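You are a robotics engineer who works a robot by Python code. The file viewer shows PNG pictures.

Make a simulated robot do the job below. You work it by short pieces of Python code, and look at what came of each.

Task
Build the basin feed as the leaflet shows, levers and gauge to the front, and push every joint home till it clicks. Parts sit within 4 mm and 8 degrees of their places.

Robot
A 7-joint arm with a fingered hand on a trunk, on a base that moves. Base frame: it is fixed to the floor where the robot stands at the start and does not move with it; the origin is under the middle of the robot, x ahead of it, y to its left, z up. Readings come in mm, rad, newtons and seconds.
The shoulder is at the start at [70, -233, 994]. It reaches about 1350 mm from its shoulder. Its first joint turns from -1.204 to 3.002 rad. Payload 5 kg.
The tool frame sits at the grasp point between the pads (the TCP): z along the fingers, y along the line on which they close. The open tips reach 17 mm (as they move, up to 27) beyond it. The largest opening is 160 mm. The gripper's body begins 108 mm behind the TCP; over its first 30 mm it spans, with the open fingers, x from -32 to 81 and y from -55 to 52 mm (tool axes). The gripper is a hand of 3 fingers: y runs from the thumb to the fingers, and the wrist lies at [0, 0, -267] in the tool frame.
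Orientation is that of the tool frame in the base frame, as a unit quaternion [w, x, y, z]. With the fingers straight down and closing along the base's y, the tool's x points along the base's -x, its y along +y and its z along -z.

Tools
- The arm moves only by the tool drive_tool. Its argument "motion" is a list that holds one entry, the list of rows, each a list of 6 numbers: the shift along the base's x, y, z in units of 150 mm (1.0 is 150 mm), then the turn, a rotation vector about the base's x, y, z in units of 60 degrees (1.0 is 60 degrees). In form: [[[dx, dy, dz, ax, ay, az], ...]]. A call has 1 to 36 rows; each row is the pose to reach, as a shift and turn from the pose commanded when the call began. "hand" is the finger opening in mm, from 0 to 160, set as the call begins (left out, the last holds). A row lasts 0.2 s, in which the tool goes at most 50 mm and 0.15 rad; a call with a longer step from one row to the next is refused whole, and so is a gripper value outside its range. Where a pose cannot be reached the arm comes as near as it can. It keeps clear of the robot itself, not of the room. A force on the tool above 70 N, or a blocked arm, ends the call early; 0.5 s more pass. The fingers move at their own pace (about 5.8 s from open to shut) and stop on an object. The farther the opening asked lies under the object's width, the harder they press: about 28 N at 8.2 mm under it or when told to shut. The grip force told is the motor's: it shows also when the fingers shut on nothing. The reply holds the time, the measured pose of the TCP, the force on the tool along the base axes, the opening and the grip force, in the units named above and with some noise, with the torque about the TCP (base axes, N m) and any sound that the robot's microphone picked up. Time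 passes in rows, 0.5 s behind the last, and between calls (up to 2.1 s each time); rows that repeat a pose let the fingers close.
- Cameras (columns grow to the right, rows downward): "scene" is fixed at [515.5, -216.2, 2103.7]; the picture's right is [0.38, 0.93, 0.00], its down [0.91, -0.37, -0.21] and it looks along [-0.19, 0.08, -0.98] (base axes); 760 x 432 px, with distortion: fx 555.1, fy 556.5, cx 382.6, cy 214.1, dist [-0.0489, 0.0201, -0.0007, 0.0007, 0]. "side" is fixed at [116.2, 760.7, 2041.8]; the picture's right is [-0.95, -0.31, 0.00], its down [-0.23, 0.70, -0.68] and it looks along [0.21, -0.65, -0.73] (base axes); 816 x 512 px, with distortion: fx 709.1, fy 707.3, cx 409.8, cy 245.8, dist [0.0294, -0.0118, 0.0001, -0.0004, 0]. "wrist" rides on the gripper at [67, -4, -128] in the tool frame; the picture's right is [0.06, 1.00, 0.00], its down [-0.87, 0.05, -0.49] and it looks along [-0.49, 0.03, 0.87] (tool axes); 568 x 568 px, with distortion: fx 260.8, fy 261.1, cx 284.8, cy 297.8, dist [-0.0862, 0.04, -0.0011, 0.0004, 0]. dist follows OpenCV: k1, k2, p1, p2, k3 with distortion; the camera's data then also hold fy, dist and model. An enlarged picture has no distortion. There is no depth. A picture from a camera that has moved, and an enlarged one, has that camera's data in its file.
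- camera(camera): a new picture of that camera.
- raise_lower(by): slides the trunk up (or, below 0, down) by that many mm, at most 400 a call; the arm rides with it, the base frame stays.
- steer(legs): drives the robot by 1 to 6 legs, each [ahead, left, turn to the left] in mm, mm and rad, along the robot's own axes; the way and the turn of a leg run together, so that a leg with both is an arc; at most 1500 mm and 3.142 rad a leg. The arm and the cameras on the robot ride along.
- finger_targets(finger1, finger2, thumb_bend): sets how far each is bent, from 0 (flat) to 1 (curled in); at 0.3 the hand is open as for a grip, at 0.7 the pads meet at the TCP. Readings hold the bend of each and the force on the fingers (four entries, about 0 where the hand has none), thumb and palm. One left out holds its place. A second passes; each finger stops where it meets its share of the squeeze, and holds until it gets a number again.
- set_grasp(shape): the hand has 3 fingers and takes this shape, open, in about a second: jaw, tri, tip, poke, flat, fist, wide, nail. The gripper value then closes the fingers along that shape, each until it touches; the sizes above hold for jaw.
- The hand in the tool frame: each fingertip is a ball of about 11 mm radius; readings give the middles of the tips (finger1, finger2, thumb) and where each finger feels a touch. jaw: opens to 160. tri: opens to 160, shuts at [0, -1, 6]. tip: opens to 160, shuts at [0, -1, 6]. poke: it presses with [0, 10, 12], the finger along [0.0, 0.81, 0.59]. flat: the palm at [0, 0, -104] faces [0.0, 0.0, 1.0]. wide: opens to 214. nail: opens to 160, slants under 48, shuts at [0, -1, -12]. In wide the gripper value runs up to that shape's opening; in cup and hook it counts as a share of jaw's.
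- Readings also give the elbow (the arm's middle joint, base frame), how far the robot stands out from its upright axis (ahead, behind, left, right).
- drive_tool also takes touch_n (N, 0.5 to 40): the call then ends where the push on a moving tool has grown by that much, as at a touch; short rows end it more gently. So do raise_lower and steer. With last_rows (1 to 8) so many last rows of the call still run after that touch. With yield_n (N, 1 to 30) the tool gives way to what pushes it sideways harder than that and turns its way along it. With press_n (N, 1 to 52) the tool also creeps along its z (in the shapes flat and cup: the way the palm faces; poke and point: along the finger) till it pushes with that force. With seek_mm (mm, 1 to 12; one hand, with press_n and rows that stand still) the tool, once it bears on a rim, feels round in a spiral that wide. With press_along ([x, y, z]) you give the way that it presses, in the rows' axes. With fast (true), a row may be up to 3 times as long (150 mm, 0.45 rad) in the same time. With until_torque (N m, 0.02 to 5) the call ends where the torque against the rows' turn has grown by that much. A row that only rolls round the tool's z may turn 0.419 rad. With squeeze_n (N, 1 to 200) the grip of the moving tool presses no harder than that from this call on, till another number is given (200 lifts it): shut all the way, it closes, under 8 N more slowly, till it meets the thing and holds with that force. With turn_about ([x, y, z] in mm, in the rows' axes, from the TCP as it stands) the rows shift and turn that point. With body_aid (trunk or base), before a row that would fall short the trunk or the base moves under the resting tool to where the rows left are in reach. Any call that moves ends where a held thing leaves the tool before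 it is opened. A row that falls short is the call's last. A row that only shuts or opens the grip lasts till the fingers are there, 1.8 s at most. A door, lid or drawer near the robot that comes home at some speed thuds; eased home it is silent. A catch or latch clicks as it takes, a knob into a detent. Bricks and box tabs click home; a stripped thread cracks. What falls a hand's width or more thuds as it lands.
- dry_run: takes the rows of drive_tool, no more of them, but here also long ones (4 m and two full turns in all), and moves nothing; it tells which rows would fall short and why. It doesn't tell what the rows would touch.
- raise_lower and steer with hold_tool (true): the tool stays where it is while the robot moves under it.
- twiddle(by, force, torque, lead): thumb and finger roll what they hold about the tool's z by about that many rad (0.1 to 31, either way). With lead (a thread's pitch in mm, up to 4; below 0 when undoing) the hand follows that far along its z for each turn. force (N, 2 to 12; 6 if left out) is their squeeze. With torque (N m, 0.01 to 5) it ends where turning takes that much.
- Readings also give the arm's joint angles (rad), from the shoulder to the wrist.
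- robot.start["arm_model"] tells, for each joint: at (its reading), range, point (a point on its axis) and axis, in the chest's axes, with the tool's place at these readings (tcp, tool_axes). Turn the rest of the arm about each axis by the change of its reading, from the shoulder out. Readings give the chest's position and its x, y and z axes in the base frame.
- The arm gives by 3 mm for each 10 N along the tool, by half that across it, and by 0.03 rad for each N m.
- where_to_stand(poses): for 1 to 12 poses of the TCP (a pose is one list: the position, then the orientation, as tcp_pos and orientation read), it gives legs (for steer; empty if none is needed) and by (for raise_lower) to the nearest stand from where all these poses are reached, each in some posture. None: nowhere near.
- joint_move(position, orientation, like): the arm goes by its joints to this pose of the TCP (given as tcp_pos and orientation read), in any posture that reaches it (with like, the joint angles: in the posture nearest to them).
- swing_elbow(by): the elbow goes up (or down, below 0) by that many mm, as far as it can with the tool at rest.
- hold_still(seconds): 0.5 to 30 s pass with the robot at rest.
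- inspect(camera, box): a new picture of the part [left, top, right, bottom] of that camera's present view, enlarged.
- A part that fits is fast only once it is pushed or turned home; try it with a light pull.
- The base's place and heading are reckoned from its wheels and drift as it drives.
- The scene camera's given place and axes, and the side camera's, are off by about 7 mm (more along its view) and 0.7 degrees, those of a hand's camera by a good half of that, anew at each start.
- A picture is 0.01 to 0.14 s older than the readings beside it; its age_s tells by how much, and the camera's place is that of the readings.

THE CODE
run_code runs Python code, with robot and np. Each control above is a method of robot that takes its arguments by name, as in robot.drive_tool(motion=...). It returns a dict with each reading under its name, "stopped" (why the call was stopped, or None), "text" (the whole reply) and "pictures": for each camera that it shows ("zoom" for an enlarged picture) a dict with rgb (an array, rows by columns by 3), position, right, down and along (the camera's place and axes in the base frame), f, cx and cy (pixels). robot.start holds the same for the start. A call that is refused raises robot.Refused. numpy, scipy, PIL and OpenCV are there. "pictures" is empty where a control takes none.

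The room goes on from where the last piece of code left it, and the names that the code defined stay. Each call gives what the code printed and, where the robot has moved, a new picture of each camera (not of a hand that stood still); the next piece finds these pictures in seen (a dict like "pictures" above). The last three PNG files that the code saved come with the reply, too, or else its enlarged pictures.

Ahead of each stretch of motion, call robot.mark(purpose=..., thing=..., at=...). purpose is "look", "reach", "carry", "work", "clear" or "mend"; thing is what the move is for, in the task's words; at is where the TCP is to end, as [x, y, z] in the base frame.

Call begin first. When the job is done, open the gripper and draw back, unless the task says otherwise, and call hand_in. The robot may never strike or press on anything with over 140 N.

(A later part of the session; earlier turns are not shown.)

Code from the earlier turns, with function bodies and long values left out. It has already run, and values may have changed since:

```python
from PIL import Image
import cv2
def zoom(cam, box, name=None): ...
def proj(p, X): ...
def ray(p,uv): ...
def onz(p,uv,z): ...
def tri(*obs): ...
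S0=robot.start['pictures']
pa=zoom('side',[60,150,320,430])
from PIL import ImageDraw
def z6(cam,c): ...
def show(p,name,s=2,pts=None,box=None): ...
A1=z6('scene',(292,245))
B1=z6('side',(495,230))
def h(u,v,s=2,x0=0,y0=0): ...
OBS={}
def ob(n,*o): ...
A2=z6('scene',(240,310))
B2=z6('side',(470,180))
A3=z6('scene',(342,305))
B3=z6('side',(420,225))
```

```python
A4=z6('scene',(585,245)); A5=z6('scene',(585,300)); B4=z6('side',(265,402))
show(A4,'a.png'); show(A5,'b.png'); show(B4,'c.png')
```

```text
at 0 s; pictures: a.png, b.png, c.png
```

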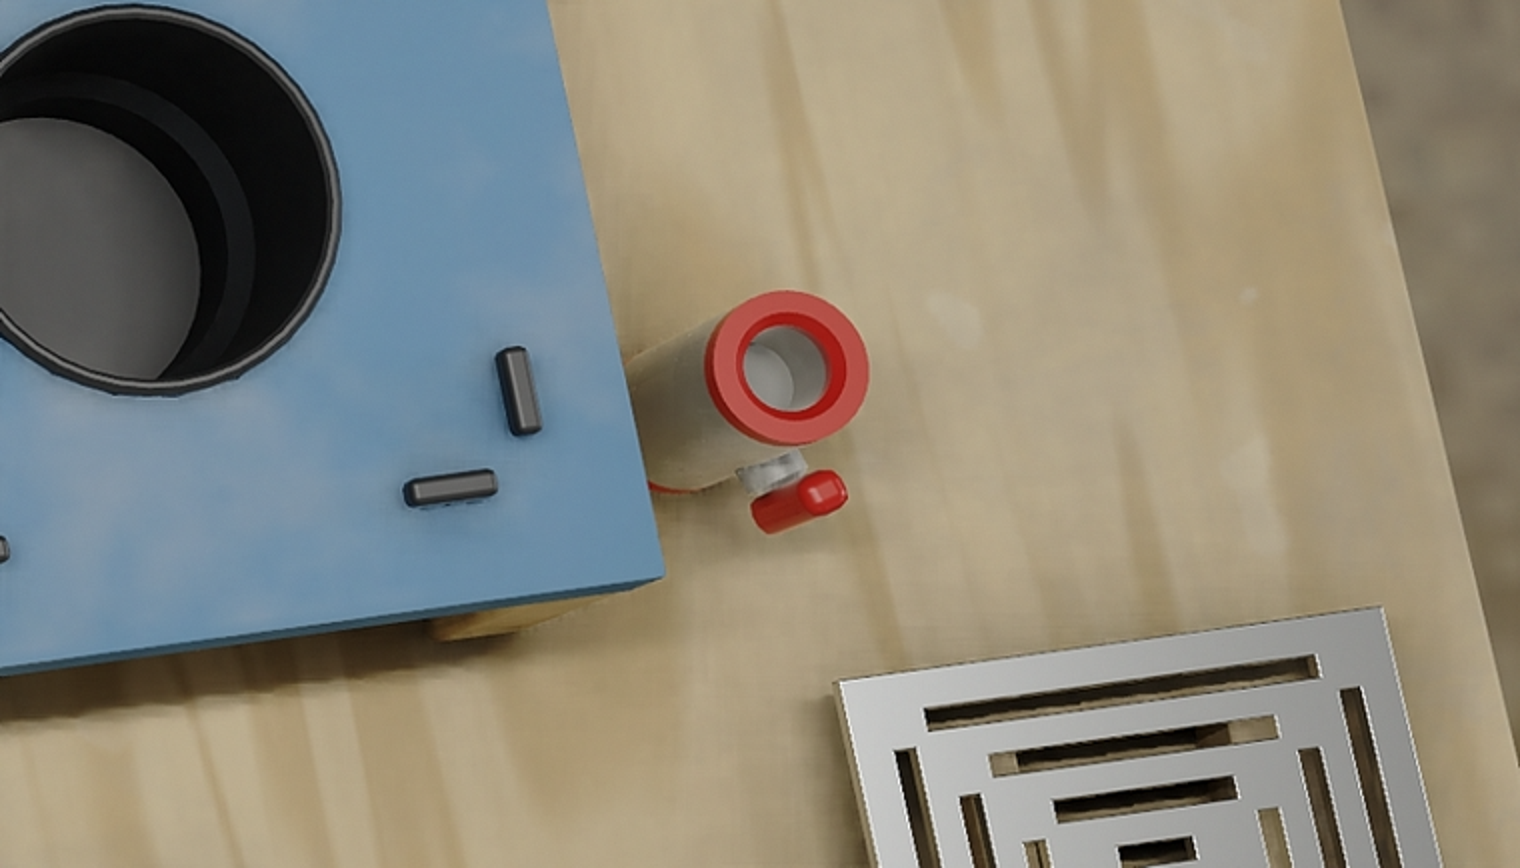

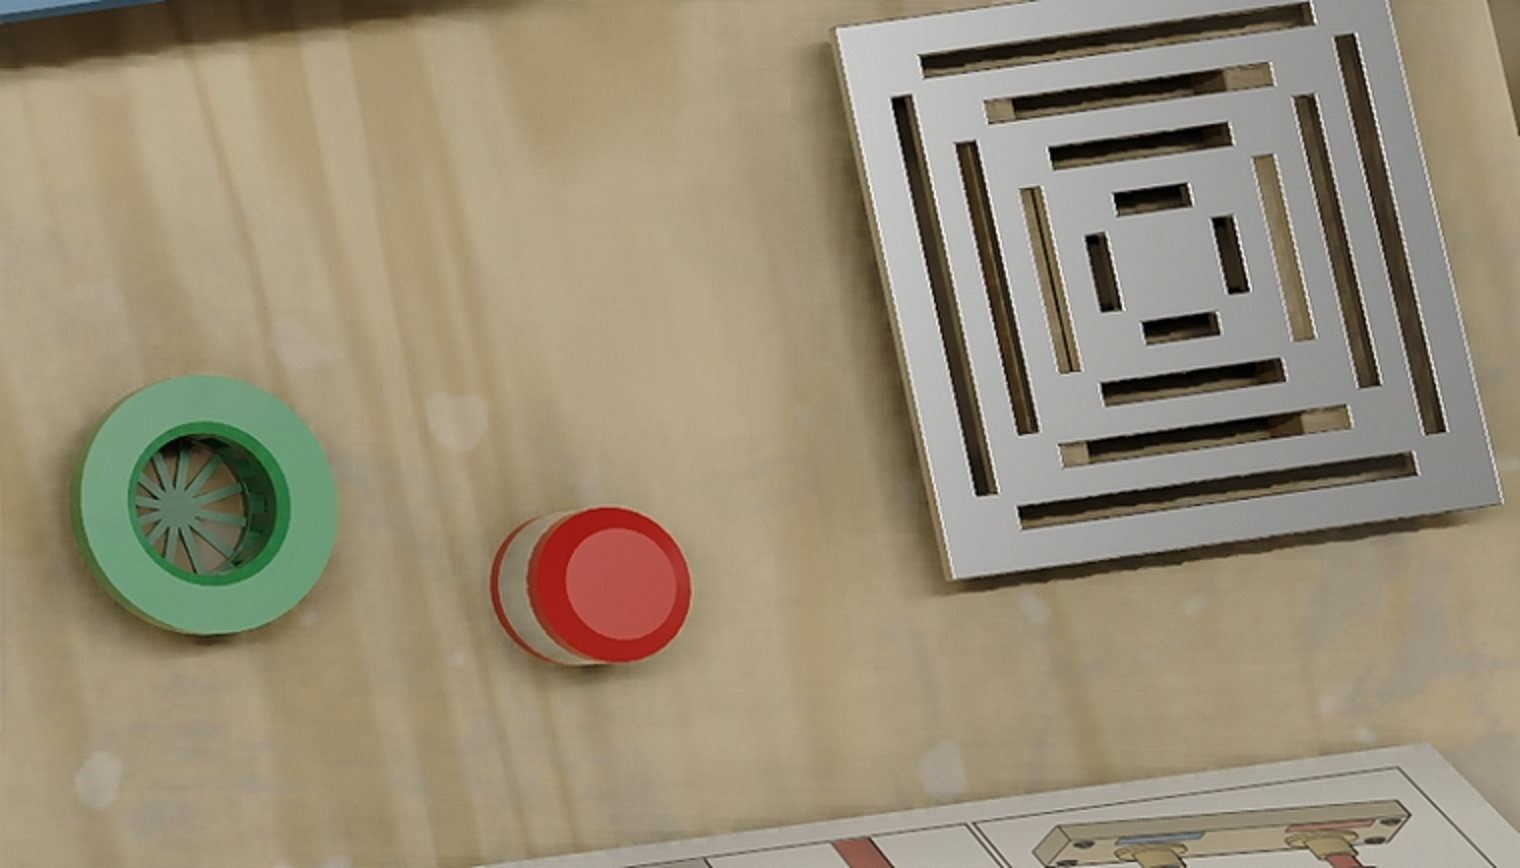

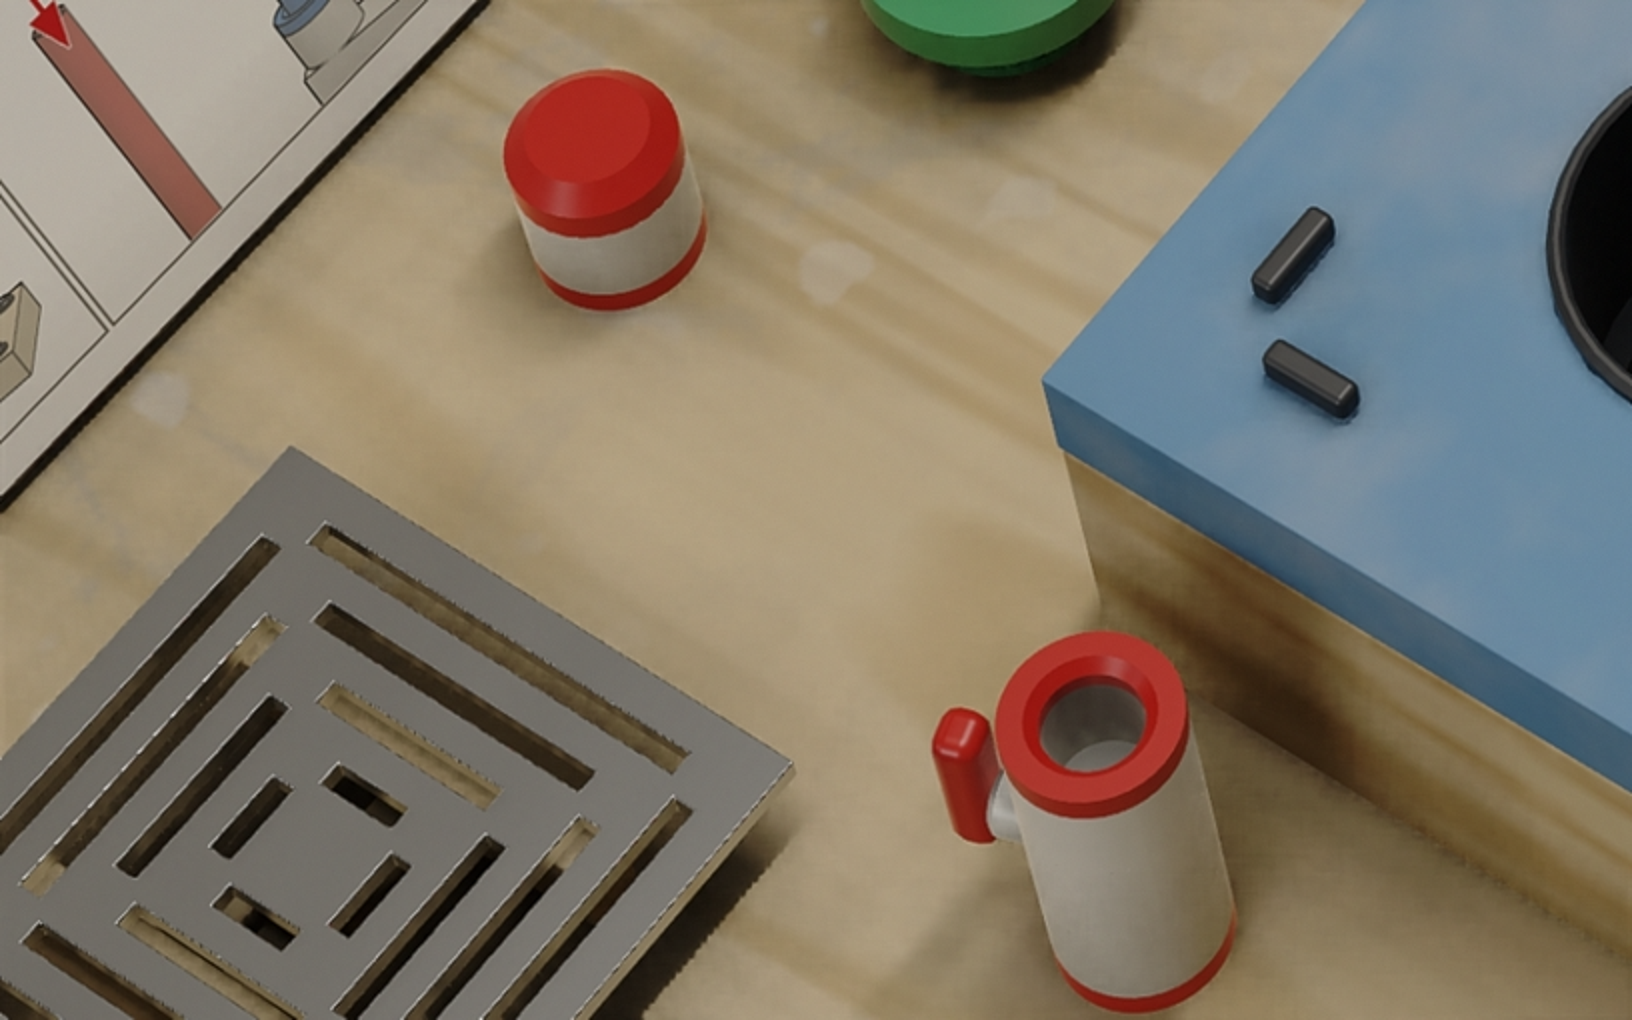

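```python
ob('i1',(A2,h(369,738)),(B2,h(879,181)))
ob('i2',(A2,h(599.5,706)),(B2,h(782,290)))
ob('i3',(A2,h(828.5,674.5)),(B2,h(682.5,403)))
ob('i4',(A2,h(1058,642.5)),(B2,h(580.5,520)))
ob('bv',(A2,h(279,163)),(B2,h(1323,224)))
ob('bvl',(A2,h(431,128)),(B2,h(1284,351)))
ob('bc',(A2,h(1036,334)),(B2,h(817,617)))
ob('mk',(A2,h(1391,588)),(B2,h(412.5,545.5)))
ob('mb',(A3,h(402,621)),(B2,h(300,671)))
ob('r1',(A2,h(258,635)),(B2,h(1019,208)))
ob('r2',(A2,h(1248,498)),(B2,h(585,691)))
ob('r3',(A3,h(1457,367)),(B3,h(452,998)))
ob('r4',(A3,h(1490,605)),(B3,h(254,905)))
ob('rp',(A3,h(1066.5,518)),(B3,h(549.5,290)))
ob('bp',(A3,h(1337.5,491.5)),(B3,h(416.5,635.5)))
ob('or',(A3,h(766.5,168)),(B3,h(1003,470)))
ob('cup',(A3,h(218,220.5)),(B3,h(1307,322)))
ob('knob',(A3,h(178,203)),(B3,h(1318,169)))
ob('rv',(A4,h(791,367)),(B4,h(1091.5,717)))
ob('rvl',(A4,h(826,492)),(B4,h(959,732)))
ob('rc',(A5,h(621,583)),(B4,h(587,127)))
ob('bx',(A4,h(664,576)),(B4,h(1043,380)))
ob('g1',(A5,h(836,28)),(B4,h(793,762)))
ob('g2',(A5,h(953,579)),(B4,h(291,446)))
ob('t1',(A5,h(457,420)),(B4,h(833,271)))
ob('t2',(A5,h(942,766)),(B4,h(162,399)))
ob('t3',(A2,h(1157,69)),(B2,h(971,882)))
ob('t4',(A2,h(897,98)),(B2,h(1093,740)))
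ob('t5',(A2,h(304,386)),(B2,h(1184,356)))
for n in OBS: 
    X,e=tri(*OBS[n]); print(n,X.round(1),e)
W0=zoom('wrist',[410,10,568,168]); show(W0,'a.png')
print({k:v for k,v in W0.items() if k!='rgb'})
```

```text
hot [ 284.  -281.   968.3] [2.5, 2.5]
cold [ 260.  -373.8  969.9] [2.7, 2.7]
hotfl [ 284.  -280.2  917.8] [2.7, 2.7]
coldfl [ 260.1 -373.1  919. ] [2.8, 2.8]
hl1 [ 237.  -292.8  914.7] [2.9, 2.9]
hl2 [ 248.9 -246.2  914.2] [3.0, 3.0]
hl3 [ 265.4 -250.6  914.1] [2.8, 2.8]
hl4 [ 253.5 -297.1  914.7] [2.9, 2.9]
cl1 [ 213.1 -385.7  916.1] [3.2, 3.2]
cl2 [ 225.  -339.4  915.3] [3.1, 3.1]
cl3 [ 241.6 -343.7  915.7] [3.1, 3.1]
cl4 [ 229.9 -389.9  916.3] [3.1, 3.1]
i1 [ 383.5 -557.9  930.9] [2.3, 2.3]
i2 [ 393.6 -519.2  930.5] [2.2, 2.2]
i3 [ 403.6 -480.7  929.6] [2.1, 2.1]
i4 [ 413.7 -442.   928.6] [2.0, 2.0]
bv [ 289.1 -532.   964.5] [3.0, 3.0]
bvl [ 290.4 -509.8  949.4] [3.0, 3.0]
bc [ 362.  -427.4  930.1] [2.3, 2.3]
mk [ 430.3 -378.8  971.6] [1.8, 1.8]
mb [ 440.4 -339.9  970.8] [1.7, 1.7]
r1 [ 357.3 -574.5  917.2] [2.7, 2.7]
r2 [ 401.8 -404.3  919.4] [2.2, 2.2]
r3 [ 465.6 -158.2  915.9] [2.5, 2.5]
r4 [ 506.4 -168.6  915.6] [1.9, 1.9]
rp [ 469.2 -230.1 1023.7] [1.4, 1.4]
bp [ 480.2 -187.3  975.7] [1.7, 1.7]
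or [ 393.8 -255.9  978. ] [2.0, 2.0]
cup [ 361.5 -349.   938.1] [2.4, 2.4]
knob [ 361.5 -349.8  976.9] [2.1, 2.1]
rv [502.5 253.8 955.6] [3.2, 3.2]
rvl [524.9 255.3 941.2] [3.2, 3.2]
rc [631.2 169.6 923.5] [2.5, 2.5]
bx [527.5 211.8 968.3] [2.8, 2.8]
g1 [557.2 253.8 911.5] [3.2, 3.2]
g2 [654.  228.8 911. ] [2.9, 2.9]
t1 [596.4 165.1 892.2] [2.8, 2.8]
t2 [685.6 218.8 892.6] [2.5, 2.5]
t3 [ 321.1 -396.6  899. ] [2.5, 2.5]
t4 [ 308.1 -442.1  899.6] [2.7, 2.7]
t5 [ 316.8 -557.6  901.8] [2.6, 2.6]
{'position': array([ 492.6, -787.6, 1264.4]), 'right': array([-0.0643,  0.998 ,  0.0015]), 'down': array([0.8693, 0.0553, 0.4912]), 'along': array([ 0.4901,  0.0328, -0.871 ]), 'f': 901.2, 'cx': -446.7, 'cy': 1028.7, 'age_s': 0.047}
at 0 s; pictures: a.png
```

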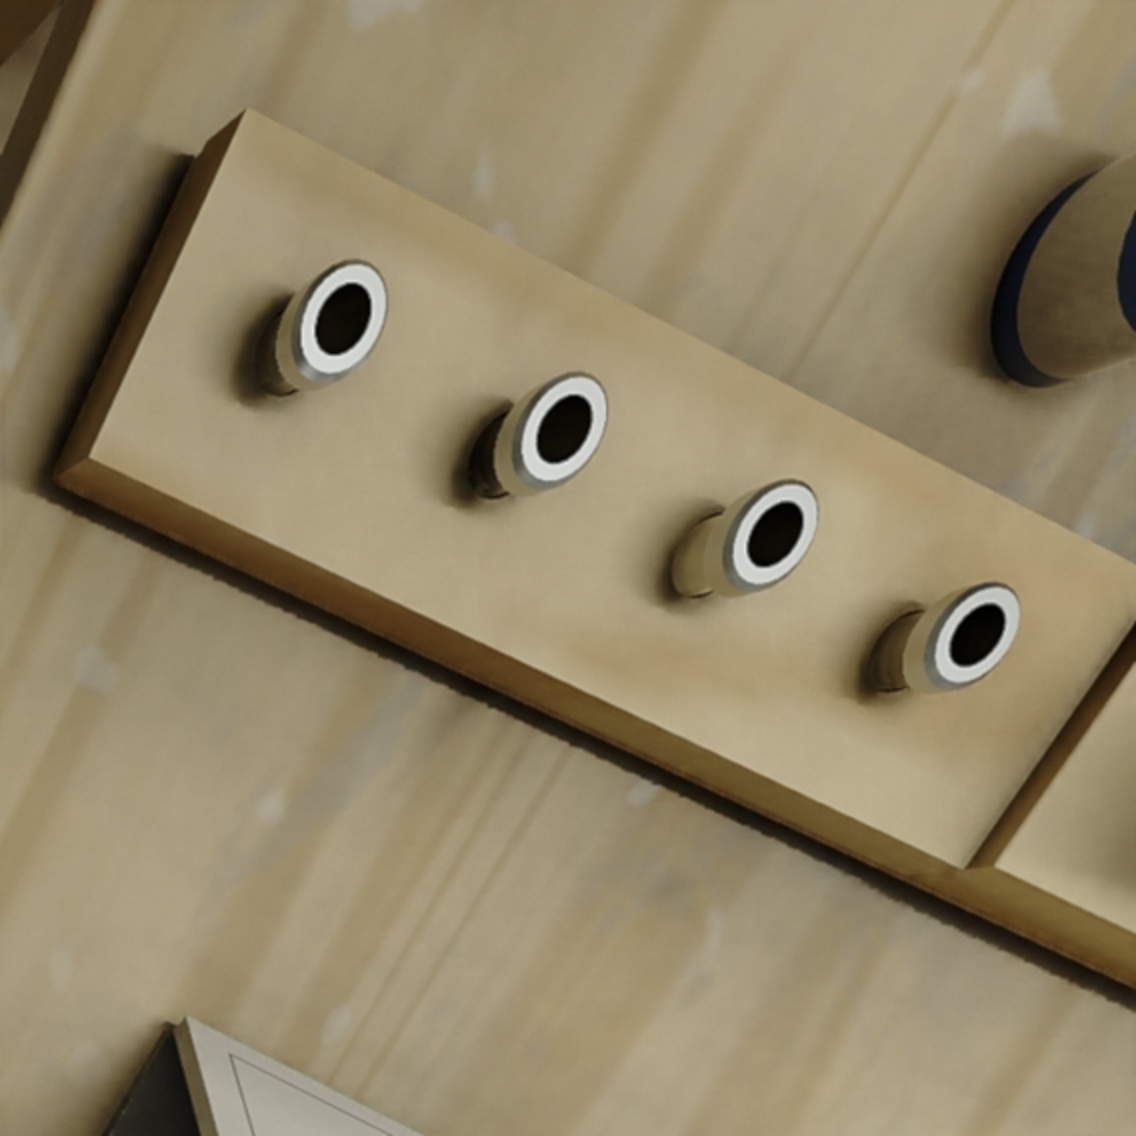

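```python
from scipy.spatial.transform import Rotation as Rot
from scipy.optimize import least_squares
np.set_printoptions(suppress=True,precision=3,linewidth=160)
def Rphi(phi):
    a=np.radians(phi); x=np.array([np.cos(a),np.sin(a),0]); z=np.array([0,0,-1.]); return np.stack([x,np.cross(z,x),z],1)
def quat(R):
    q=Rot.from_matrix(R).as_quat(); return [float(q[3]),float(q[0]),float(q[1]),float(q[2])]
def Rq(q): return Rot.from_quat([q[1],q[2],q[3],q[0]]).as_matrix()
KP=[([383,-558,937],165.5),([284,-281,975],165.5),([289,-532,955],86.6),([260,-374,1000],165.5),([502,254,960],93.8),([502,254,1090],93.8),([284,-281,1010],255.5),([469,-230,1150],165.5),([631,170,925],165.5),([284,-281,1170],165.5),([265,-354,1170],190),([631,170,1050],165.5)]
r=robot.where_to_stand(poses=[list(p)+quat(Rphi(f)) for p,f in KP]); print(r['text'])
for p,f in KP:
    r=robot.where_to_stand(poses=[list(p)+quat(Rphi(f))]); print(p,f,r['text'])
r=robot.camera(camera='wrist'); print(r.keys(), r['text'])
show(z6('side',(420,40)),'a.png')
```

```text
legs: [[-150.0, 0.0, 0.0]]
by: 0.0
[383, -558, 937] 165.5 legs: []
by: 0.0
[284, -281, 975] 165.5 legs: []
by: -100.0
[289, -532, 955] 86.6 legs: []
by: 0.0
[260, -374, 1000] 165.5 legs: []
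by: -100.0
[502, 254, 960] 93.8 legs: []
by: 0.0
[502, 254, 1090] 93.8 legs: []
by: -100.0
[284, -281, 1010] 255.5 legs: []
by: -100.0
[469, -230, 1150] 165.5 legs: []
by: 0.0
[631, 170, 925] 165.5 legs: []
by: 0.0
[284, -281, 1170] 165.5 legs: []
by: 0.0
[265, -354, 1170] 190 legs: []
by: 100.0
[631, 170, 1050] 165.5 legs: []
by: 0.0
dict_keys(['stopped', 'text', 'taken', 'pictures']) taken
Traceback (most recent call last):
  File "code9", line 15, in <module>
    show(z6('side',(420,40)),'a.png')
         ~~^^^^^^^^^^^^^^^^^
  File "code4", line 5, in z6
    return zoom(cam,[int(round(c[0]-w/2)),int(round(c[1]-h/2)),int(round(c[0]+w/2)),int(round(c[1]+h/2))])
  File "code1", line 5, in zoom
    r = robot.inspect(camera=cam, box=box)
Refused: -3 is not a number from 0 to 512
at 0 s; pictures: scene, wrist, side
```

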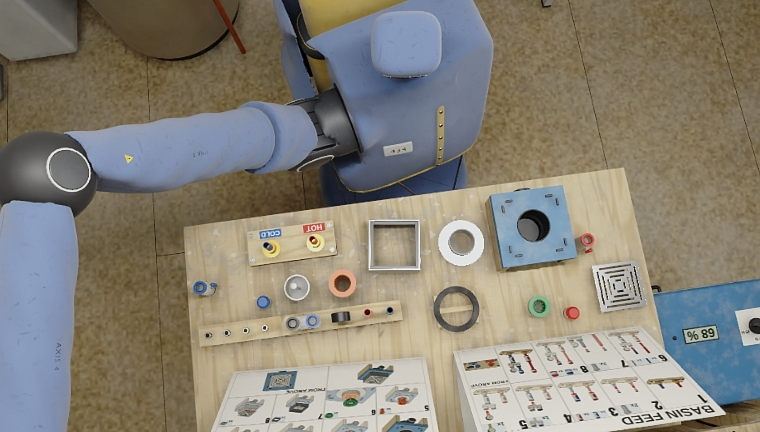

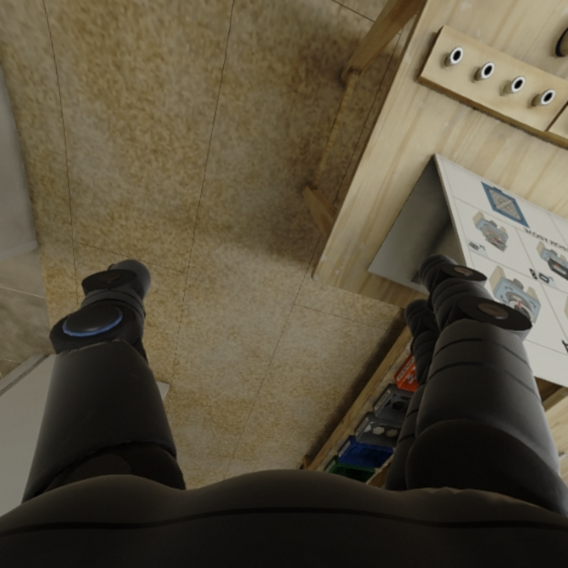

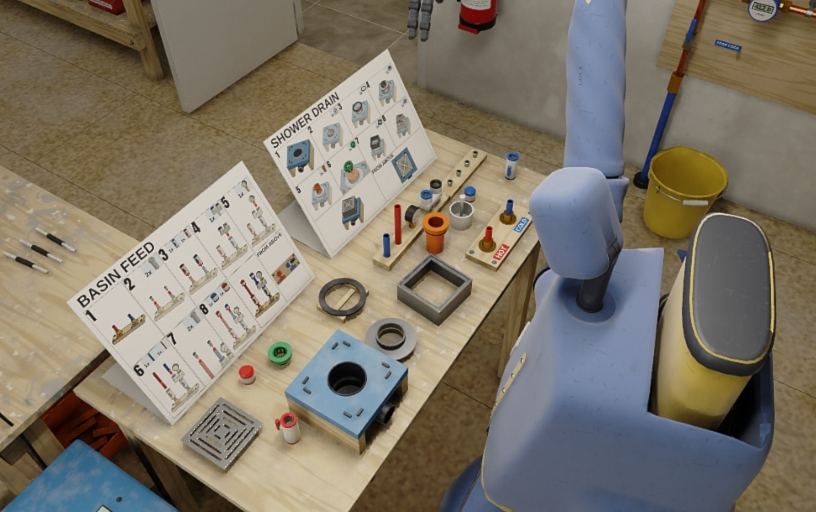

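```python
AM=robot.start['arm_model']
Q0=np.array(AM['at']); RNG=np.array(AM['range']); PT=np.array(AM['point']); AX=np.array(AM['axis']); AX/=np.linalg.norm(AX,axis=1)[:,None]
def rodr(a,t):
    K=np.array([[0,-a[2],a[1]],[a[2],0,-a[0]],[-a[1],a[0],0]]); return np.eye(3)+np.sin(t)*K+(1-np.cos(t))*K@K
def fk(q):
    R=np.eye(3); t=np.zeros(3); P=[];A=[]
    for i in range(7):
        P.append(R@PT[i]+t); A.append(R@AX[i])
        Ri=rodr(AX[i],q[i]-Q0[i]); t=t+R@(PT[i]-Ri@PT[i]); R=R@Ri
    return R@np.array(AM['tcp'])+t, R@np.array(AM['tool_axes']).T, np.array(P), np.array(A)
def ik(p,Rt,q,n=60):
    q=q.copy(); mid=RNG.mean(1); half=(RNG[:,1]-RNG[:,0])/2
    for it in range(n):
        x,R,P,A=fk(q)
        e=np.r_[(p-x)/500,cv2.Rodrigues(Rt@R.T)[0].ravel()]
        J=np.r_[np.cross(A,x-P).T/500,A.T]
        Jp=J.T@np.linalg.inv(J@J.T+1e-5*np.eye(6))
        s=(q-mid)/half; g=-(s**5)/half
        dq=Jp@e+(np.eye(7)-Jp@J)@g*(0.5 if it<n-5 else 0)
        dq*=min(1,0.15/max(abs(dq).max(),1e-9)); q=np.clip(q+dq,RNG[:,0],RNG[:,1])
    x,R,P,A=fk(q)
    return q,np.linalg.norm(e)*500,np.minimum(q-RNG[:,0],RNG[:,1]-q),P[3]
import time
t0=time.time()
for bx,by,bz in [(-150,0,0),(-200,0,0),(-250,0,0),(-200,0,150),(-250,0,150),(-250,0,300),(-200,100,0),(-200,100,150),(-200,100,300),(-250,100,150),(-150,200,150),(-200,200,150),(-200,200,300)]:
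    c=np.array([bx,by,992+bz]); res=[]
    for p,f in KP:
        q,e,m,el=ik(np.array(p)-c,Rphi(f),Q0); res.append('%.2f/%d%s'%(m.min(),m.argmin()+1,'!' if e>2 else ''))
    print(bx,by,bz,' '.join(res))
print(time.time()-t0)
def z6(cam,c,k=6):
    W,H={'scene':(760,432),'side':(816,512),'wrist':(568,568)}[cam]; w,hh=W/k,H/k
    x=min(max(c[0]-w/2,0),W-w); y=min(max(c[1]-hh/2,0),H-hh)
    p=zoom(cam,[int(round(x)),int(round(y)),int(round(x+w)),int(round(y+hh))]); p['cam']=cam; return p
show(z6('side',(420,40)),'a.png')
```

```text
-150 0 0 0.22/2 0.08/4 0.21/2 0.12/4 0.00/2! 0.00/2! 0.13/4 0.00/2! 0.00/2! 0.00/2! 0.00/2! 0.00/2!
-200 0 0 0.21/2 0.18/4 0.22/2 0.19/2 0.00/2! 0.00/2! 0.16/2 0.00/2! 0.00/2! 0.00/2! 0.00/2! 0.00/2!
-250 0 0 0.19/2 0.15/2 0.21/2 0.17/2 0.00/2! 0.00/2! 0.12/2 0.00/2! 0.00/2! 0.00/2! 0.00/2! 0.00/2!
-200 0 150 0.35/2 0.05/4 0.26/4 0.06/4 0.00/2! 0.00/2! 0.07/4 0.00/2! 0.00/2! 0.15/2 0.17/2 0.00/2!
-250 0 150 0.32/2 0.16/4 0.36/2 0.16/4 0.00/2! 0.00/2! 0.18/4 0.00/2! 0.00/2! 0.12/2 0.15/2 0.00/2!
-250 0 300 0.39/2 0.14/4 0.35/4 0.13/4 0.00/1! 0.00/1! 0.14/4 0.02/2 0.00/1! 0.18/4 0.17/4 0.00/1!
-200 100 0 0.21/2 0.21/2 0.20/2 0.18/2 0.00/2! 0.00/2! 0.17/2 0.00/2! 0.00/2! 0.00/2! 0.00/2! 0.00/2!
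-200 100 150 0.35/2 0.10/4 0.36/2 0.16/4 0.00/2! 0.00/2! 0.12/4 0.05/2 0.00/2! 0.16/2 0.16/2 0.00/2!
-200 100 300 0.48/2 0.08/4 0.40/4 0.12/4 0.00/1! 0.00/2! 0.08/4 0.15/2 0.00/1! 0.13/4 0.16/4 0.00/2!
-250 100 150 0.33/2 0.21/4 0.36/2 0.25/4 0.00/2! 0.00/2! 0.23/4 0.01/2 0.00/2! 0.14/2 0.15/2 0.00/2!
-150 200 150 0.37/2 0.11/4 0.34/2 0.21/4 0.00/2! 0.00/2! 0.13/4 0.12/2 0.00/2! 0.15/2 0.12/2 0.00/2!
-200 200 150 0.36/2 0.20/4 0.35/2 0.29/4 0.00/2! 0.00/2! 0.22/4 0.09/2 0.00/2! 0.15/2 0.13/2 0.00/2!
-200 200 300 0.50/2 0.18/4 0.51/2 0.26/4 0.00/1! 0.00/2! 0.18/4 0.21/2 0.00/1! 0.22/4 0.28/4 0.00/2!
1.9049344062805176
at 0 s; pictures: a.png
```

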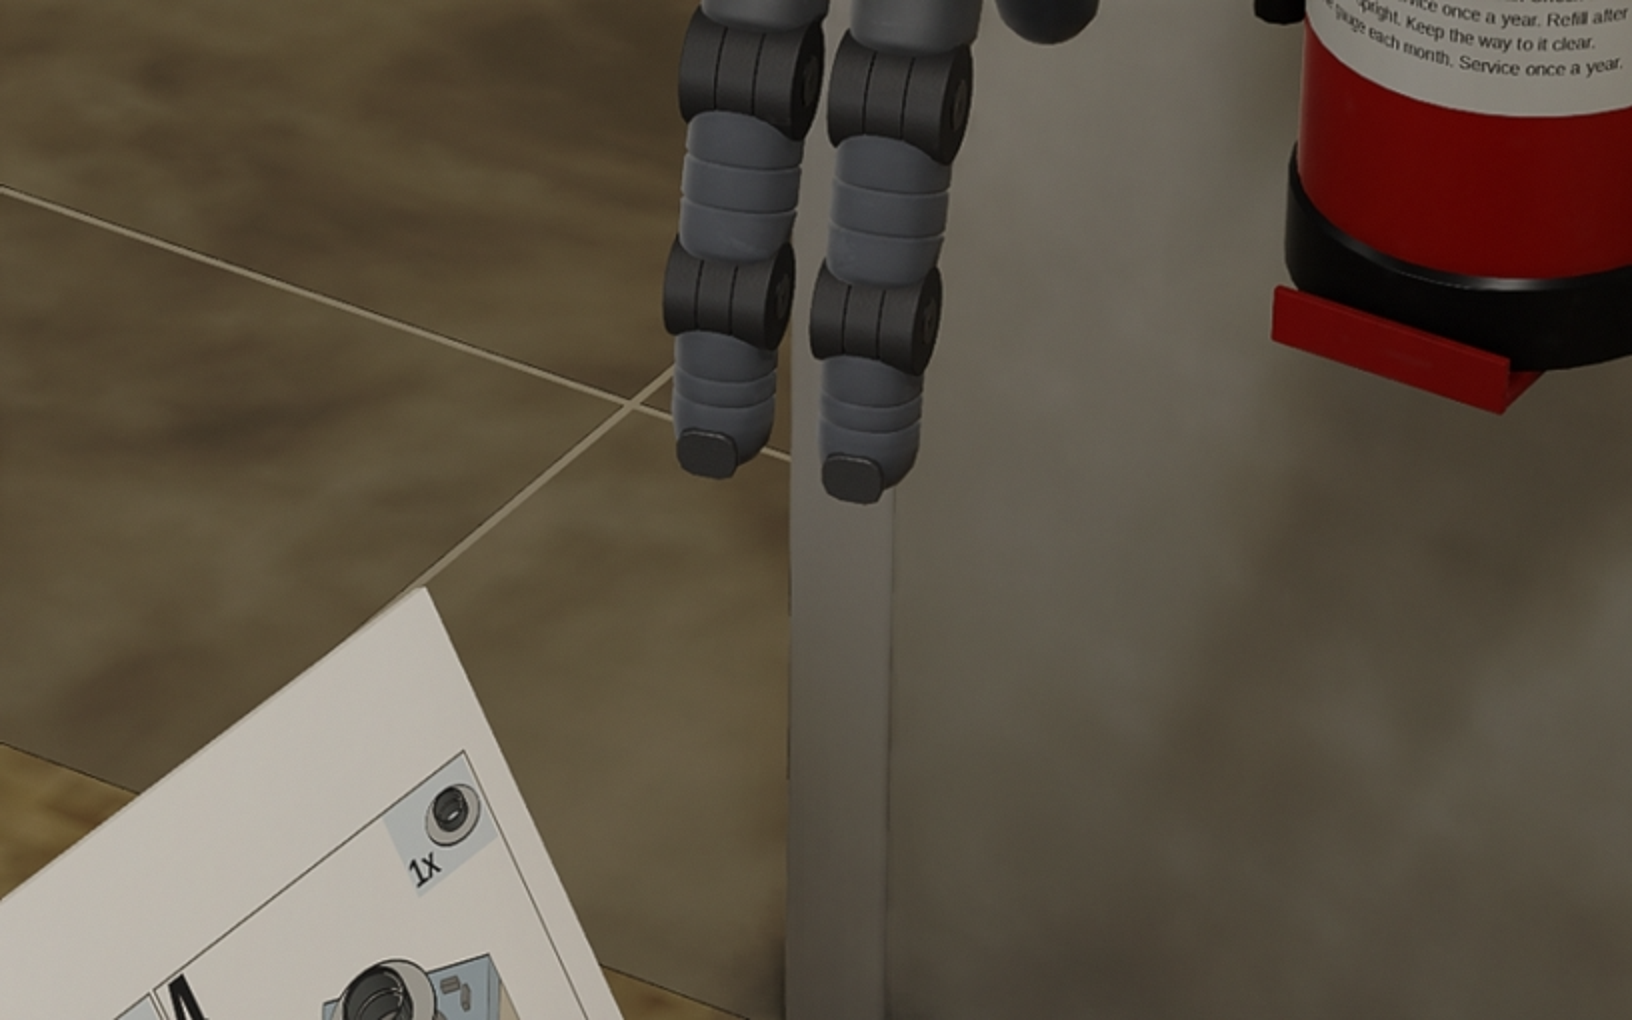

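```python
for uv in [(546,6),(243,52),(200,55),(235,10),(60,55),(380,0),(500,0),(700,0)]: print(uv,onz(S0['scene'],uv,0))
for uv in [(680,237),(712,225),(640,185),(815,250),(815,400),(815,511)]: print('side',uv,onz(S0['side'],uv,0))
def Rz(a): return rodr([0,0,1.],a)
def evalstand(bx,by,bz,hd,KP=KP):
    c=np.array([bx,by,992+bz]); Rb=Rz(hd); res=[]
    for p,f in KP:
        q,e,m,el=ik(Rb.T@(np.array(p)-c),Rb.T@Rphi(f),Q0,40); res.append((m.min() if e<2 else -e/500,m.argmin()+1))
    return res
best=[]
for hd in (0.4,0.6,0.8,1.0):
  for bx in (-100,-200,-300):
    for by in (-100,0,100,200):
      for bz in (150,300,400):
        res=evalstand(bx,by,bz,hd,[KP[i] for i in (0,1,3,4,5,6,9,10)])
        best.append((min(res)[0],hd,bx,by,bz,' '.join('%.2f/%d'%x for x in res)))
best.sort(reverse=True)
for b in best[:40]: print(b)
zoom('scene',[440,0,660,125],'a.png')
```

```text
(546, 6) [-466.818  936.561    0.   ]
(243, 52) [-752.298 -324.053    0.   ]
(200, 55) [-809.1   -494.785    0.   ]
(235, 10) [-950.363 -292.211    0.   ]
(60, 55) [-1041.129 -1044.125     0.   ]
(380, 0) [-757.972  293.751    0.   ]
(500, 0) [-565.784  766.533    0.   ]
(700, 0) [-246.501 1570.466    0.   ]
side (680, 237) [ -296.092 -1410.366    -0.   ]
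side (712, 225) [ -412.78  -1518.543     0.   ]
side (640, 185) [ -115.26  -1671.997     0.   ]
side (815, 250) [ -793.28  -1500.101    -0.   ]
side (815, 400) [-756.173 -793.624    0.   ]
side (815, 511) [-734.595 -403.511    0.   ]
(np.float64(-0.013869885951973204), 0.4, -300, 200, 150, '0.34/2 0.27/2 0.19/2 0.02/7 -0.01/2 0.23/2 0.07/2 0.03/2')
(np.float64(-0.01599461331995623), 0.4, -300, 200, 300, '0.51/2 0.26/4 0.34/2 -0.02/7 0.01/7 0.26/4 0.22/2 0.18/2')
(np.float64(-0.04528148956112902), 0.6, -300, 200, 400, '0.52/2 0.29/4 0.28/2 -0.04/7 -0.05/7 0.27/4 0.17/2 0.11/2')
(np.float64(-0.04741936708133795), 0.6, -300, 200, 300, '0.40/2 0.25/4 0.16/2 -0.05/7 -0.02/7 0.23/2 0.09/2 0.03/2')
(np.float64(-0.05054773462512125), 0.4, -300, 200, 400, '0.64/2 0.30/4 0.38/4 -0.05/1 -0.01/7 0.29/4 0.27/4 0.28/2')
(np.float64(-0.07844784884232348), 0.4, -300, 100, 300, '0.50/2 0.15/4 0.21/4 -0.08/1 -0.07/2 0.15/4 0.20/4 0.22/2')
(np.float64(-0.08246920634179226), 0.6, -300, 200, 150, '0.25/2 0.12/2 0.03/2 -0.02/7 0.07/7 0.09/2 -0.03/2 -0.08/2')
(np.float64(-0.08251745266900581), 0.6, -300, 100, 150, '0.22/2 0.14/4 0.08/2 -0.08/7 -0.01/7 0.16/2 0.01/2 -0.03/2')
(np.float64(-0.10835182506754992), 0.6, -300, 0, 150, '0.23/2 0.05/4 0.10/4 -0.11/7 -0.07/2 0.07/4 0.08/2 0.01/2')
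(np.float64(-0.11378439062884986), 0.6, -300, 100, 300, '0.38/2 0.12/4 0.20/4 -0.11/7 -0.09/7 0.12/4 0.15/2 0.08/2')
(np.float64(-0.1305214771886743), 0.6, -300, 100, 400, '0.50/2 0.17/4 0.23/4 -0.13/1 -0.11/7 0.15/4 0.12/4 0.17/2')
(np.float64(-0.13509783458798366), 0.8, -300, 100, 400, '0.35/2 0.17/4 0.15/2 -0.13/7 -0.14/7 0.15/4 0.05/2 -0.05/2')
(np.float64(-0.13652174681855184), 0.8, -300, 100, 300, '0.23/2 0.12/4 0.00/2 -0.14/7 -0.12/7 0.11/2 -0.02/2 -0.11/2')
(np.float64(-0.13696664428622798), 0.8, -300, 200, 400, '0.37/2 0.21/2 0.13/2 -0.04/7 -0.04/7 0.16/2 -0.04/2 -0.14/2')
(np.float64(-0.14598789689364156), 0.6, -300, 0, 300, '0.39/2 0.03/4 0.07/4 -0.15/1 -0.12/7 0.03/4 0.08/4 0.10/4')
(np.float64(-0.1562161768486931), 0.8, -300, 0, 150, '0.07/2 0.03/4 -0.03/2 -0.16/7 -0.08/7 0.05/4 -0.02/2 -0.15/2')
(np.float64(-0.163068437046613), 0.8, -300, -100, 150, '0.11/2 -0.05/4 -0.01/4 -0.16/7 -0.08/7 -0.02/4 0.05/2 -0.01/2')
(np.float64(-0.16578986019131495), 0.4, -300, 100, 150, '0.33/2 0.17/4 0.23/2 -0.08/2 -0.17/2 0.19/4 0.11/2 0.07/2')
(np.float64(-0.1691602518865505), 0.4, -200, 200, 150, '0.26/2 0.11/4 0.09/2 -0.17/7 -0.09/7 0.13/4 0.00/2 -0.03/2')
(np.float64(-0.19191652777507864), 0.4, -200, 200, 300, '0.42/2 0.09/4 0.20/4 -0.19/7 -0.18/7 0.08/4 0.14/4 0.08/2')
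(np.float64(-0.19206766928997768), 0.8, -300, 0, 300, '0.22/2 0.01/4 0.07/4 -0.19/7 -0.16/7 0.01/4 0.06/4 -0.01/2')
(np.float64(-0.19302126999098093), 0.4, -200, 200, 400, '0.54/2 0.14/4 0.23/4 -0.19/1 -0.19/7 0.12/4 0.09/4 0.17/2')
(np.float64(-0.19320386498912911), 0.8, -300, 0, 400, '0.35/2 0.06/4 0.10/4 -0.19/1 -0.19/7 0.04/4 0.01/4 0.05/4')
(np.float64(-0.20249017673956785), 0.8, -300, -100, 300, '0.26/2 -0.09/4 -0.07/4 -0.20/1 -0.17/7 -0.10/4 -0.01/4 0.00/4')
(np.float64(-0.21135120198635596), 0.4, -200, 100, 150, '0.26/2 -0.03/4 0.07/4 -0.21/2 -0.12/2 0.00/4 0.07/2 0.00/2')
(np.float64(-0.21386858382060428), 0.8, -300, 200, 300, '0.26/2 0.06/2 -0.05/2 -0.04/7 -0.03/7 0.02/2 -0.11/2 -0.21/2')
(np.float64(-0.2294058376967724), 0.6, -200, 200, 300, '0.27/2 0.09/4 0.01/2 -0.23/7 -0.22/7 0.08/4 -0.03/2 -0.11/2')
(np.float64(-0.230821305764159), 0.6, -200, 200, 400, '0.40/2 0.14/4 0.15/2 -0.21/7 -0.23/7 0.11/4 0.04/2 -0.05/2')
(np.float64(-0.23176040813698962), 0.4, -300, 100, 400, '0.63/2 0.20/4 0.24/4 -0.23/1 -0.06/2 0.18/4 0.15/4 0.20/4')
(np.float64(-0.23297345320611462), 0.4, -200, 0, 150, '0.27/2 -0.16/4 -0.08/4 -0.23/2 -0.23/2 -0.12/4 0.10/4 0.08/2')
(np.float64(-0.23302591369951742), 0.4, -200, 100, 300, '0.42/2 -0.06/4 0.04/4 -0.23/1 -0.22/2 -0.07/4 0.01/4 0.07/4')
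(np.float64(-0.2363531085886583), 0.6, -300, -100, 300, '0.41/4 -0.01/4 -0.04/4 -0.24/1 -0.15/2 -0.02/4 0.04/4 0.02/4')
(np.float64(-0.2383044960299478), 1.0, -300, 0, 400, '0.23/2 0.07/4 0.09/2 -0.20/7 -0.20/7 0.05/4 -0.06/2 -0.24/2')
(np.float64(-0.24047318450179003), 1.0, -300, -100, 400, '0.25/2 -0.02/4 0.01/4 -0.24/7 -0.24/7 -0.06/4 -0.11/4 -0.05/2')
(np.float64(-0.24247199044585033), 1.0, -300, -100, 300, '0.09/2 -0.11/4 -0.04/2 -0.24/7 -0.21/7 -0.12/4 -0.03/4 -0.07/2')
(np.float64(-0.26140467140018725), 0.6, -300, 0, 400, '0.51/2 0.08/4 0.10/4 -0.26/1 -0.14/7 0.06/4 0.03/4 0.06/4')
(np.float64(-0.2662904429041288), 1.0, -300, 0, 300, '0.09/2 0.02/4 -0.20/2 -0.20/7 -0.18/7 -0.01/2 -0.10/2 -0.27/2')
(np.float64(-0.2678698954675606), 0.6, -200, 200, 150, '0.12/2 0.00/2 -0.12/2 -0.21/7 -0.12/7 -0.02/2 -0.17/2 -0.27/2')
(np.float64(-0.2717580385088689), 0.6, -300, -100, 150, '0.26/2 0.01/4 0.01/4 -0.16/2 -0.27/2 0.03/4 0.14/2 0.09/2')
(np.float64(-0.2728469184481791), 0.8, -300, 100, 150, '0.08/2 0.01/2 -0.13/2 -0.11/7 -0.03/7 -0.01/2 -0.15/2 -0.27/2')
at 0 s; pictures: a.png
```

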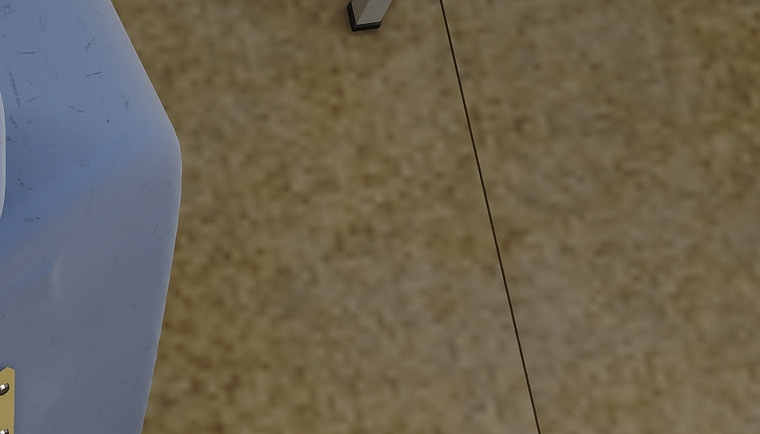

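```python
best=[]
for hd in (-0.2,0,0.2,0.4):
  for bx in (-100,-200,-300):
    for by in (250,350,450,550):
      for bz in (200,300,400):
        res=evalstand(bx,by,bz,hd,[KP[i] for i in (0,1,2,4,5,6,7,10)])
        best.append((round(float(min(res)[0]),2),hd,bx,by,bz,' '.join('%.2f/%d'%x for x in res)))
best.sort(reverse=True)
for b in best[:45]: print(b)
```

```text
(0.24, 0.4, -300, 550, 300, '0.36/1 0.40/2 0.65/5 0.44/2 0.35/2 0.36/2 0.33/2 0.24/2')
(0.24, 0.2, -200, 550, 300, '0.45/1 0.42/2 0.63/5 0.32/2 0.29/2 0.38/2 0.31/2 0.24/2')
(0.23, 0.4, -300, 450, 400, '0.66/5 0.49/2 0.67/5 0.23/1 0.28/7 0.44/2 0.41/2 0.27/2')
(0.22, 0.4, -200, 550, 400, '0.56/4 0.41/2 0.69/2 0.37/7 0.34/7 0.36/2 0.38/2 0.22/2')
(0.2, 0.2, -100, 550, 400, '0.66/5 0.44/2 0.68/2 0.25/7 0.20/4 0.40/2 0.39/2 0.25/2')
(0.2, 0, -100, 550, 300, '0.43/1 0.45/2 0.59/2 0.20/2 0.20/2 0.41/2 0.30/2 0.25/2')
(0.18, 0.4, -300, 450, 300, '0.68/5 0.37/2 0.56/2 0.28/7 0.30/2 0.33/2 0.30/2 0.18/2')
(0.16, 0.2, -100, 550, 300, '0.68/2 0.33/2 0.57/2 0.21/4 0.21/4 0.29/2 0.28/2 0.16/2')
(0.16, 0.2, -200, 450, 300, '0.62/2 0.41/2 0.54/2 0.16/7 0.18/7 0.37/2 0.30/2 0.20/2')
(0.15, 0.4, -200, 450, 400, '0.71/2 0.38/2 0.55/2 0.17/7 0.15/7 0.33/2 0.36/2 0.16/2')
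(0.15, 0.4, -300, 550, 200, '0.44/4 0.30/2 0.61/2 0.38/2 0.26/2 0.26/2 0.22/2 0.15/2')
(0.15, 0.2, -200, 550, 400, '0.15/1 0.54/2 0.60/5 0.22/1 0.32/2 0.49/2 0.41/2 0.33/2')
(0.15, 0.2, -300, 550, 200, '0.19/1 0.37/2 0.54/2 0.22/2 0.15/2 0.34/2 0.18/2 0.18/2')
(0.15, 0, -100, 550, 200, '0.47/2 0.34/2 0.47/2 0.20/2 0.17/2 0.30/2 0.19/2 0.15/2')
(0.14, 0.4, -200, 550, 300, '0.63/4 0.29/2 0.58/2 0.35/7 0.36/4 0.25/2 0.27/2 0.14/2')
(0.14, 0.2, -200, 550, 200, '0.57/2 0.32/2 0.52/2 0.30/2 0.22/2 0.28/2 0.20/2 0.14/2')
(0.13, 0.4, -300, 350, 300, '0.59/2 0.38/2 0.47/2 0.13/7 0.16/7 0.34/2 0.30/2 0.16/2')
(0.13, 0.2, -300, 450, 300, '0.41/1 0.47/2 0.59/5 0.15/2 0.13/2 0.43/2 0.28/2 0.26/2')
(0.11, 0.4, -100, 550, 400, '0.70/3 0.29/2 0.55/2 0.19/4 0.13/4 0.25/2 0.29/2 0.11/2')
(0.11, 0.4, -300, 350, 400, '0.68/5 0.50/2 0.59/2 0.11/1 0.14/7 0.45/2 0.40/2 0.25/2')
(0.11, 0.2, -200, 450, 400, '0.62/5 0.53/2 0.63/5 0.11/1 0.16/7 0.48/2 0.40/2 0.30/2')
(0.11, 0.2, -200, 450, 200, '0.50/2 0.30/2 0.42/2 0.17/7 0.16/2 0.27/2 0.19/2 0.11/2')
(0.11, 0, -100, 550, 400, '0.19/1 0.57/2 0.59/5 0.11/1 0.20/2 0.52/2 0.40/2 0.35/2')
(0.11, 0, -200, 550, 300, '0.11/1 0.48/2 0.54/1 0.13/2 0.12/2 0.44/2 0.26/2 0.28/2')
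(0.09, 0.4, -300, 450, 200, '0.58/2 0.27/2 0.45/2 0.29/7 0.23/2 0.24/2 0.20/2 0.09/2')
(0.09, 0.2, -300, 450, 200, '0.48/2 0.36/2 0.47/2 0.14/2 0.09/2 0.32/2 0.17/2 0.16/2')
(0.09, 0, -200, 550, 200, '0.26/1 0.38/2 0.46/2 0.13/2 0.09/2 0.34/2 0.15/2 0.17/2')
(0.08, 0.4, -200, 450, 300, '0.59/2 0.26/2 0.44/2 0.15/7 0.16/7 0.22/2 0.26/2 0.08/2')
(0.07, 0.4, -300, 350, 200, '0.47/2 0.27/2 0.36/2 0.15/7 0.16/2 0.24/2 0.19/2 0.07/2')
(0.07, 0.2, -100, 550, 200, '0.56/2 0.23/2 0.46/2 0.20/4 0.26/4 0.19/2 0.18/2 0.07/2')
(0.06, 0.4, -200, 550, 200, '0.65/4 0.19/2 0.49/2 0.35/7 0.29/2 0.16/2 0.17/2 0.06/2')
(0.05, 0, -100, 450, 300, '0.57/2 0.42/4 0.54/2 0.05/7 0.06/7 0.40/2 0.30/2 0.23/2')
(0.05, 0, -100, 450, 200, '0.45/2 0.33/2 0.42/2 0.05/7 0.08/2 0.30/2 0.20/2 0.13/2')
(0.04, 0.4, -300, 250, 200, '0.41/2 0.30/2 0.31/2 0.04/7 0.07/2 0.26/2 0.20/2 0.07/2')
(0.04, 0.2, -300, 450, 400, '0.17/1 0.60/2 0.57/5 0.04/1 0.15/2 0.54/2 0.38/2 0.37/2')
(0.03, 0.4, -100, 550, 300, '0.64/2 0.17/2 0.46/2 0.14/4 0.14/4 0.13/2 0.19/2 0.03/2')
(0.03, 0.2, -300, 350, 300, '0.57/2 0.47/2 0.55/2 0.04/2 0.03/2 0.43/2 0.28/2 0.25/2')
(0.02, 0.4, -300, 250, 300, '0.53/2 0.33/4 0.43/2 0.02/7 0.05/7 0.33/4 0.30/2 0.17/2')
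(0.02, 0.2, -100, 450, 200, '0.45/2 0.21/2 0.35/2 0.02/7 0.07/7 0.17/2 0.17/2 0.03/2')
(0.02, 0.2, -200, 350, 200, '0.44/2 0.31/2 0.37/2 0.02/7 0.07/2 0.27/2 0.20/2 0.10/2')
(0.02, 0, -200, 450, 300, '0.40/1 0.48/2 0.55/2 0.02/2 0.02/2 0.44/2 0.26/2 0.27/2')
(0.01, 0.4, -100, 450, 400, '0.59/2 0.26/2 0.42/2 0.05/7 0.01/7 0.21/2 0.28/2 0.03/2')
(0.01, 0.4, -300, 250, 400, '0.66/2 0.37/4 0.54/2 0.01/1 0.03/7 0.35/4 0.40/2 0.26/2')
(0.01, 0.2, -100, 450, 400, '0.70/2 0.43/2 0.57/2 0.04/7 0.01/7 0.38/2 0.38/2 0.20/2')
(0.01, 0.2, -100, 450, 300, '0.57/2 0.31/2 0.46/2 0.01/7 0.02/7 0.27/2 0.28/2 0.11/2')
at 0 s; pictures: none, as the robot has not moved
```

```python
KP2=[([383,-558,937],165.5),([284,-281,975],165.5),([289,-532,955],86.6),([260,-374,1000],165.5),([502,254,955],93.8),([502,254,1070],93.8),([284,-281,1010],255.5),([469,-230,1150],165.5),([631,170,925],200),([284,-281,1150],200),([265,-354,1150],165),([631,170,1050],200)]
for st in [(-220,520,350,0.28),(-220,500,330,0.3),(-250,480,330,0.33),(-200,520,330,0.25),(-240,520,340,0.3)]:
    res=evalstand(*st,KP2); print(st,' '.join('%.2f/%d'%x for x in res))
bx,by,bz,hd=(-240,520,340,0.3)
for p,f in KP2:
    c=np.array([bx,by,992+bz]); Rb=Rz(hd)
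    q,e,m,el=ik(Rb.T@(np.array(p)-c),Rb.T@Rphi(f),Q0,60); print(p,f,q,(Rb@el+c).round())
# leaflet: bottom corners on table, top corner
BL=onz(pa,(352,500),892); BR=onz(pa,(609,233),896); print(BL,BR)
v=np.array([.25,.968,0])
for B_,uv in ((BL,(162,275)),(BR,(477,20))):
    o,d=ray(pa,uv); print(o+d*((B_-o)@v)/(d@v))
print(onz(S0['side'],(331,257),897),onz(S0['side'],(437,157),900))
print(onz(S0['scene'],(184,227),900),onz(S0['scene'],(624,167),892))
```

```text
(-220, 520, 350, 0.28) 0.64/1 0.44/2 0.64/5 0.43/2 0.30/7 0.30/7 0.40/2 0.36/2 0.23/1 0.26/2 0.27/2 0.29/2
(-220, 500, 330, 0.3) 0.68/5 0.40/2 0.61/2 0.39/2 0.26/7 0.27/7 0.36/2 0.33/2 0.28/1 0.22/2 0.23/2 0.29/2
(-250, 480, 330, 0.33) 0.68/5 0.41/2 0.60/2 0.39/2 0.26/7 0.27/7 0.37/2 0.33/2 0.25/1 0.23/2 0.23/2 0.27/2
(-200, 520, 330, 0.25) 0.70/5 0.42/2 0.63/2 0.41/2 0.28/7 0.28/7 0.38/2 0.33/2 0.26/1 0.24/2 0.25/2 0.27/2
(-240, 520, 340, 0.3) 0.59/1 0.44/2 0.64/5 0.43/2 0.32/7 0.33/7 0.39/2 0.35/2 0.24/1 0.25/2 0.26/2 0.29/2
[383, -558, 937] 165.5 [-0.555  1.836 -0.667  0.766 -0.594  0.963  0.268] [ 140. -174. 1427.]
[284, -281, 975] 165.5 [ 0.415  2.131 -1.172  1.78  -0.808  0.374  0.476] [ -54. -177. 1589.]
[289, -532, 955] 86.6 [ 0.188  1.911 -1.199  1.065 -0.768  0.741  1.498] [  36. -198. 1491.]
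[260, -374, 1000] 165.5 [ 0.403  2.144 -1.246  1.603 -0.786  0.504  0.33 ] [ -56. -174. 1593.]
[502, 254, 955] 93.8 [-0.788  2.2    0.387  2.024 -0.939  0.186  2.682] [ 278.  -24. 1553.]
[502, 254, 1070] 93.8 [-0.575  2.224  0.366  2.042 -1.045  0.344  2.675] [ 231.  -30. 1613.]
[284, -281, 1010] 255.5 [ 0.412  2.172 -1.138  1.786 -0.837  0.412 -1.101] [ -64. -167. 1608.]
[469, -230, 1150] 165.5 [-0.031  2.217 -0.585  1.544 -0.967  0.667  0.547] [  66. -104. 1657.]
[631, 170, 925] 200 [-0.907  2.265  0.318  1.662 -0.831  0.351  0.605] [ 314.   10. 1536.]
[284, -281, 1150] 200 [ 0.41   2.312 -0.997  1.766 -0.99   0.575 -0.194] [ -99. -129. 1671.]
[265, -354, 1150] 165 [ 0.375  2.302 -1.085  1.624 -0.944  0.644  0.296] [ -87. -130. 1668.]
[631, 170, 1050] 200 [-0.707  2.28   0.298  1.683 -0.973  0.463  0.567] [ 273.    3. 1598.]
[713.096 296.7   892.   ] [607.682 -95.545 896.   ]
[ 852.703  260.645 1149.58 ]
[ 746.97  -131.519 1152.221]
[ 597.586 -160.123  897.   ] [ 474.381 -548.708  900.   ]
[ 139.671 -538.788  900.   ] [386.45  434.231 892.   ]
at 0 s; pictures: none, as the robot has not moved
```

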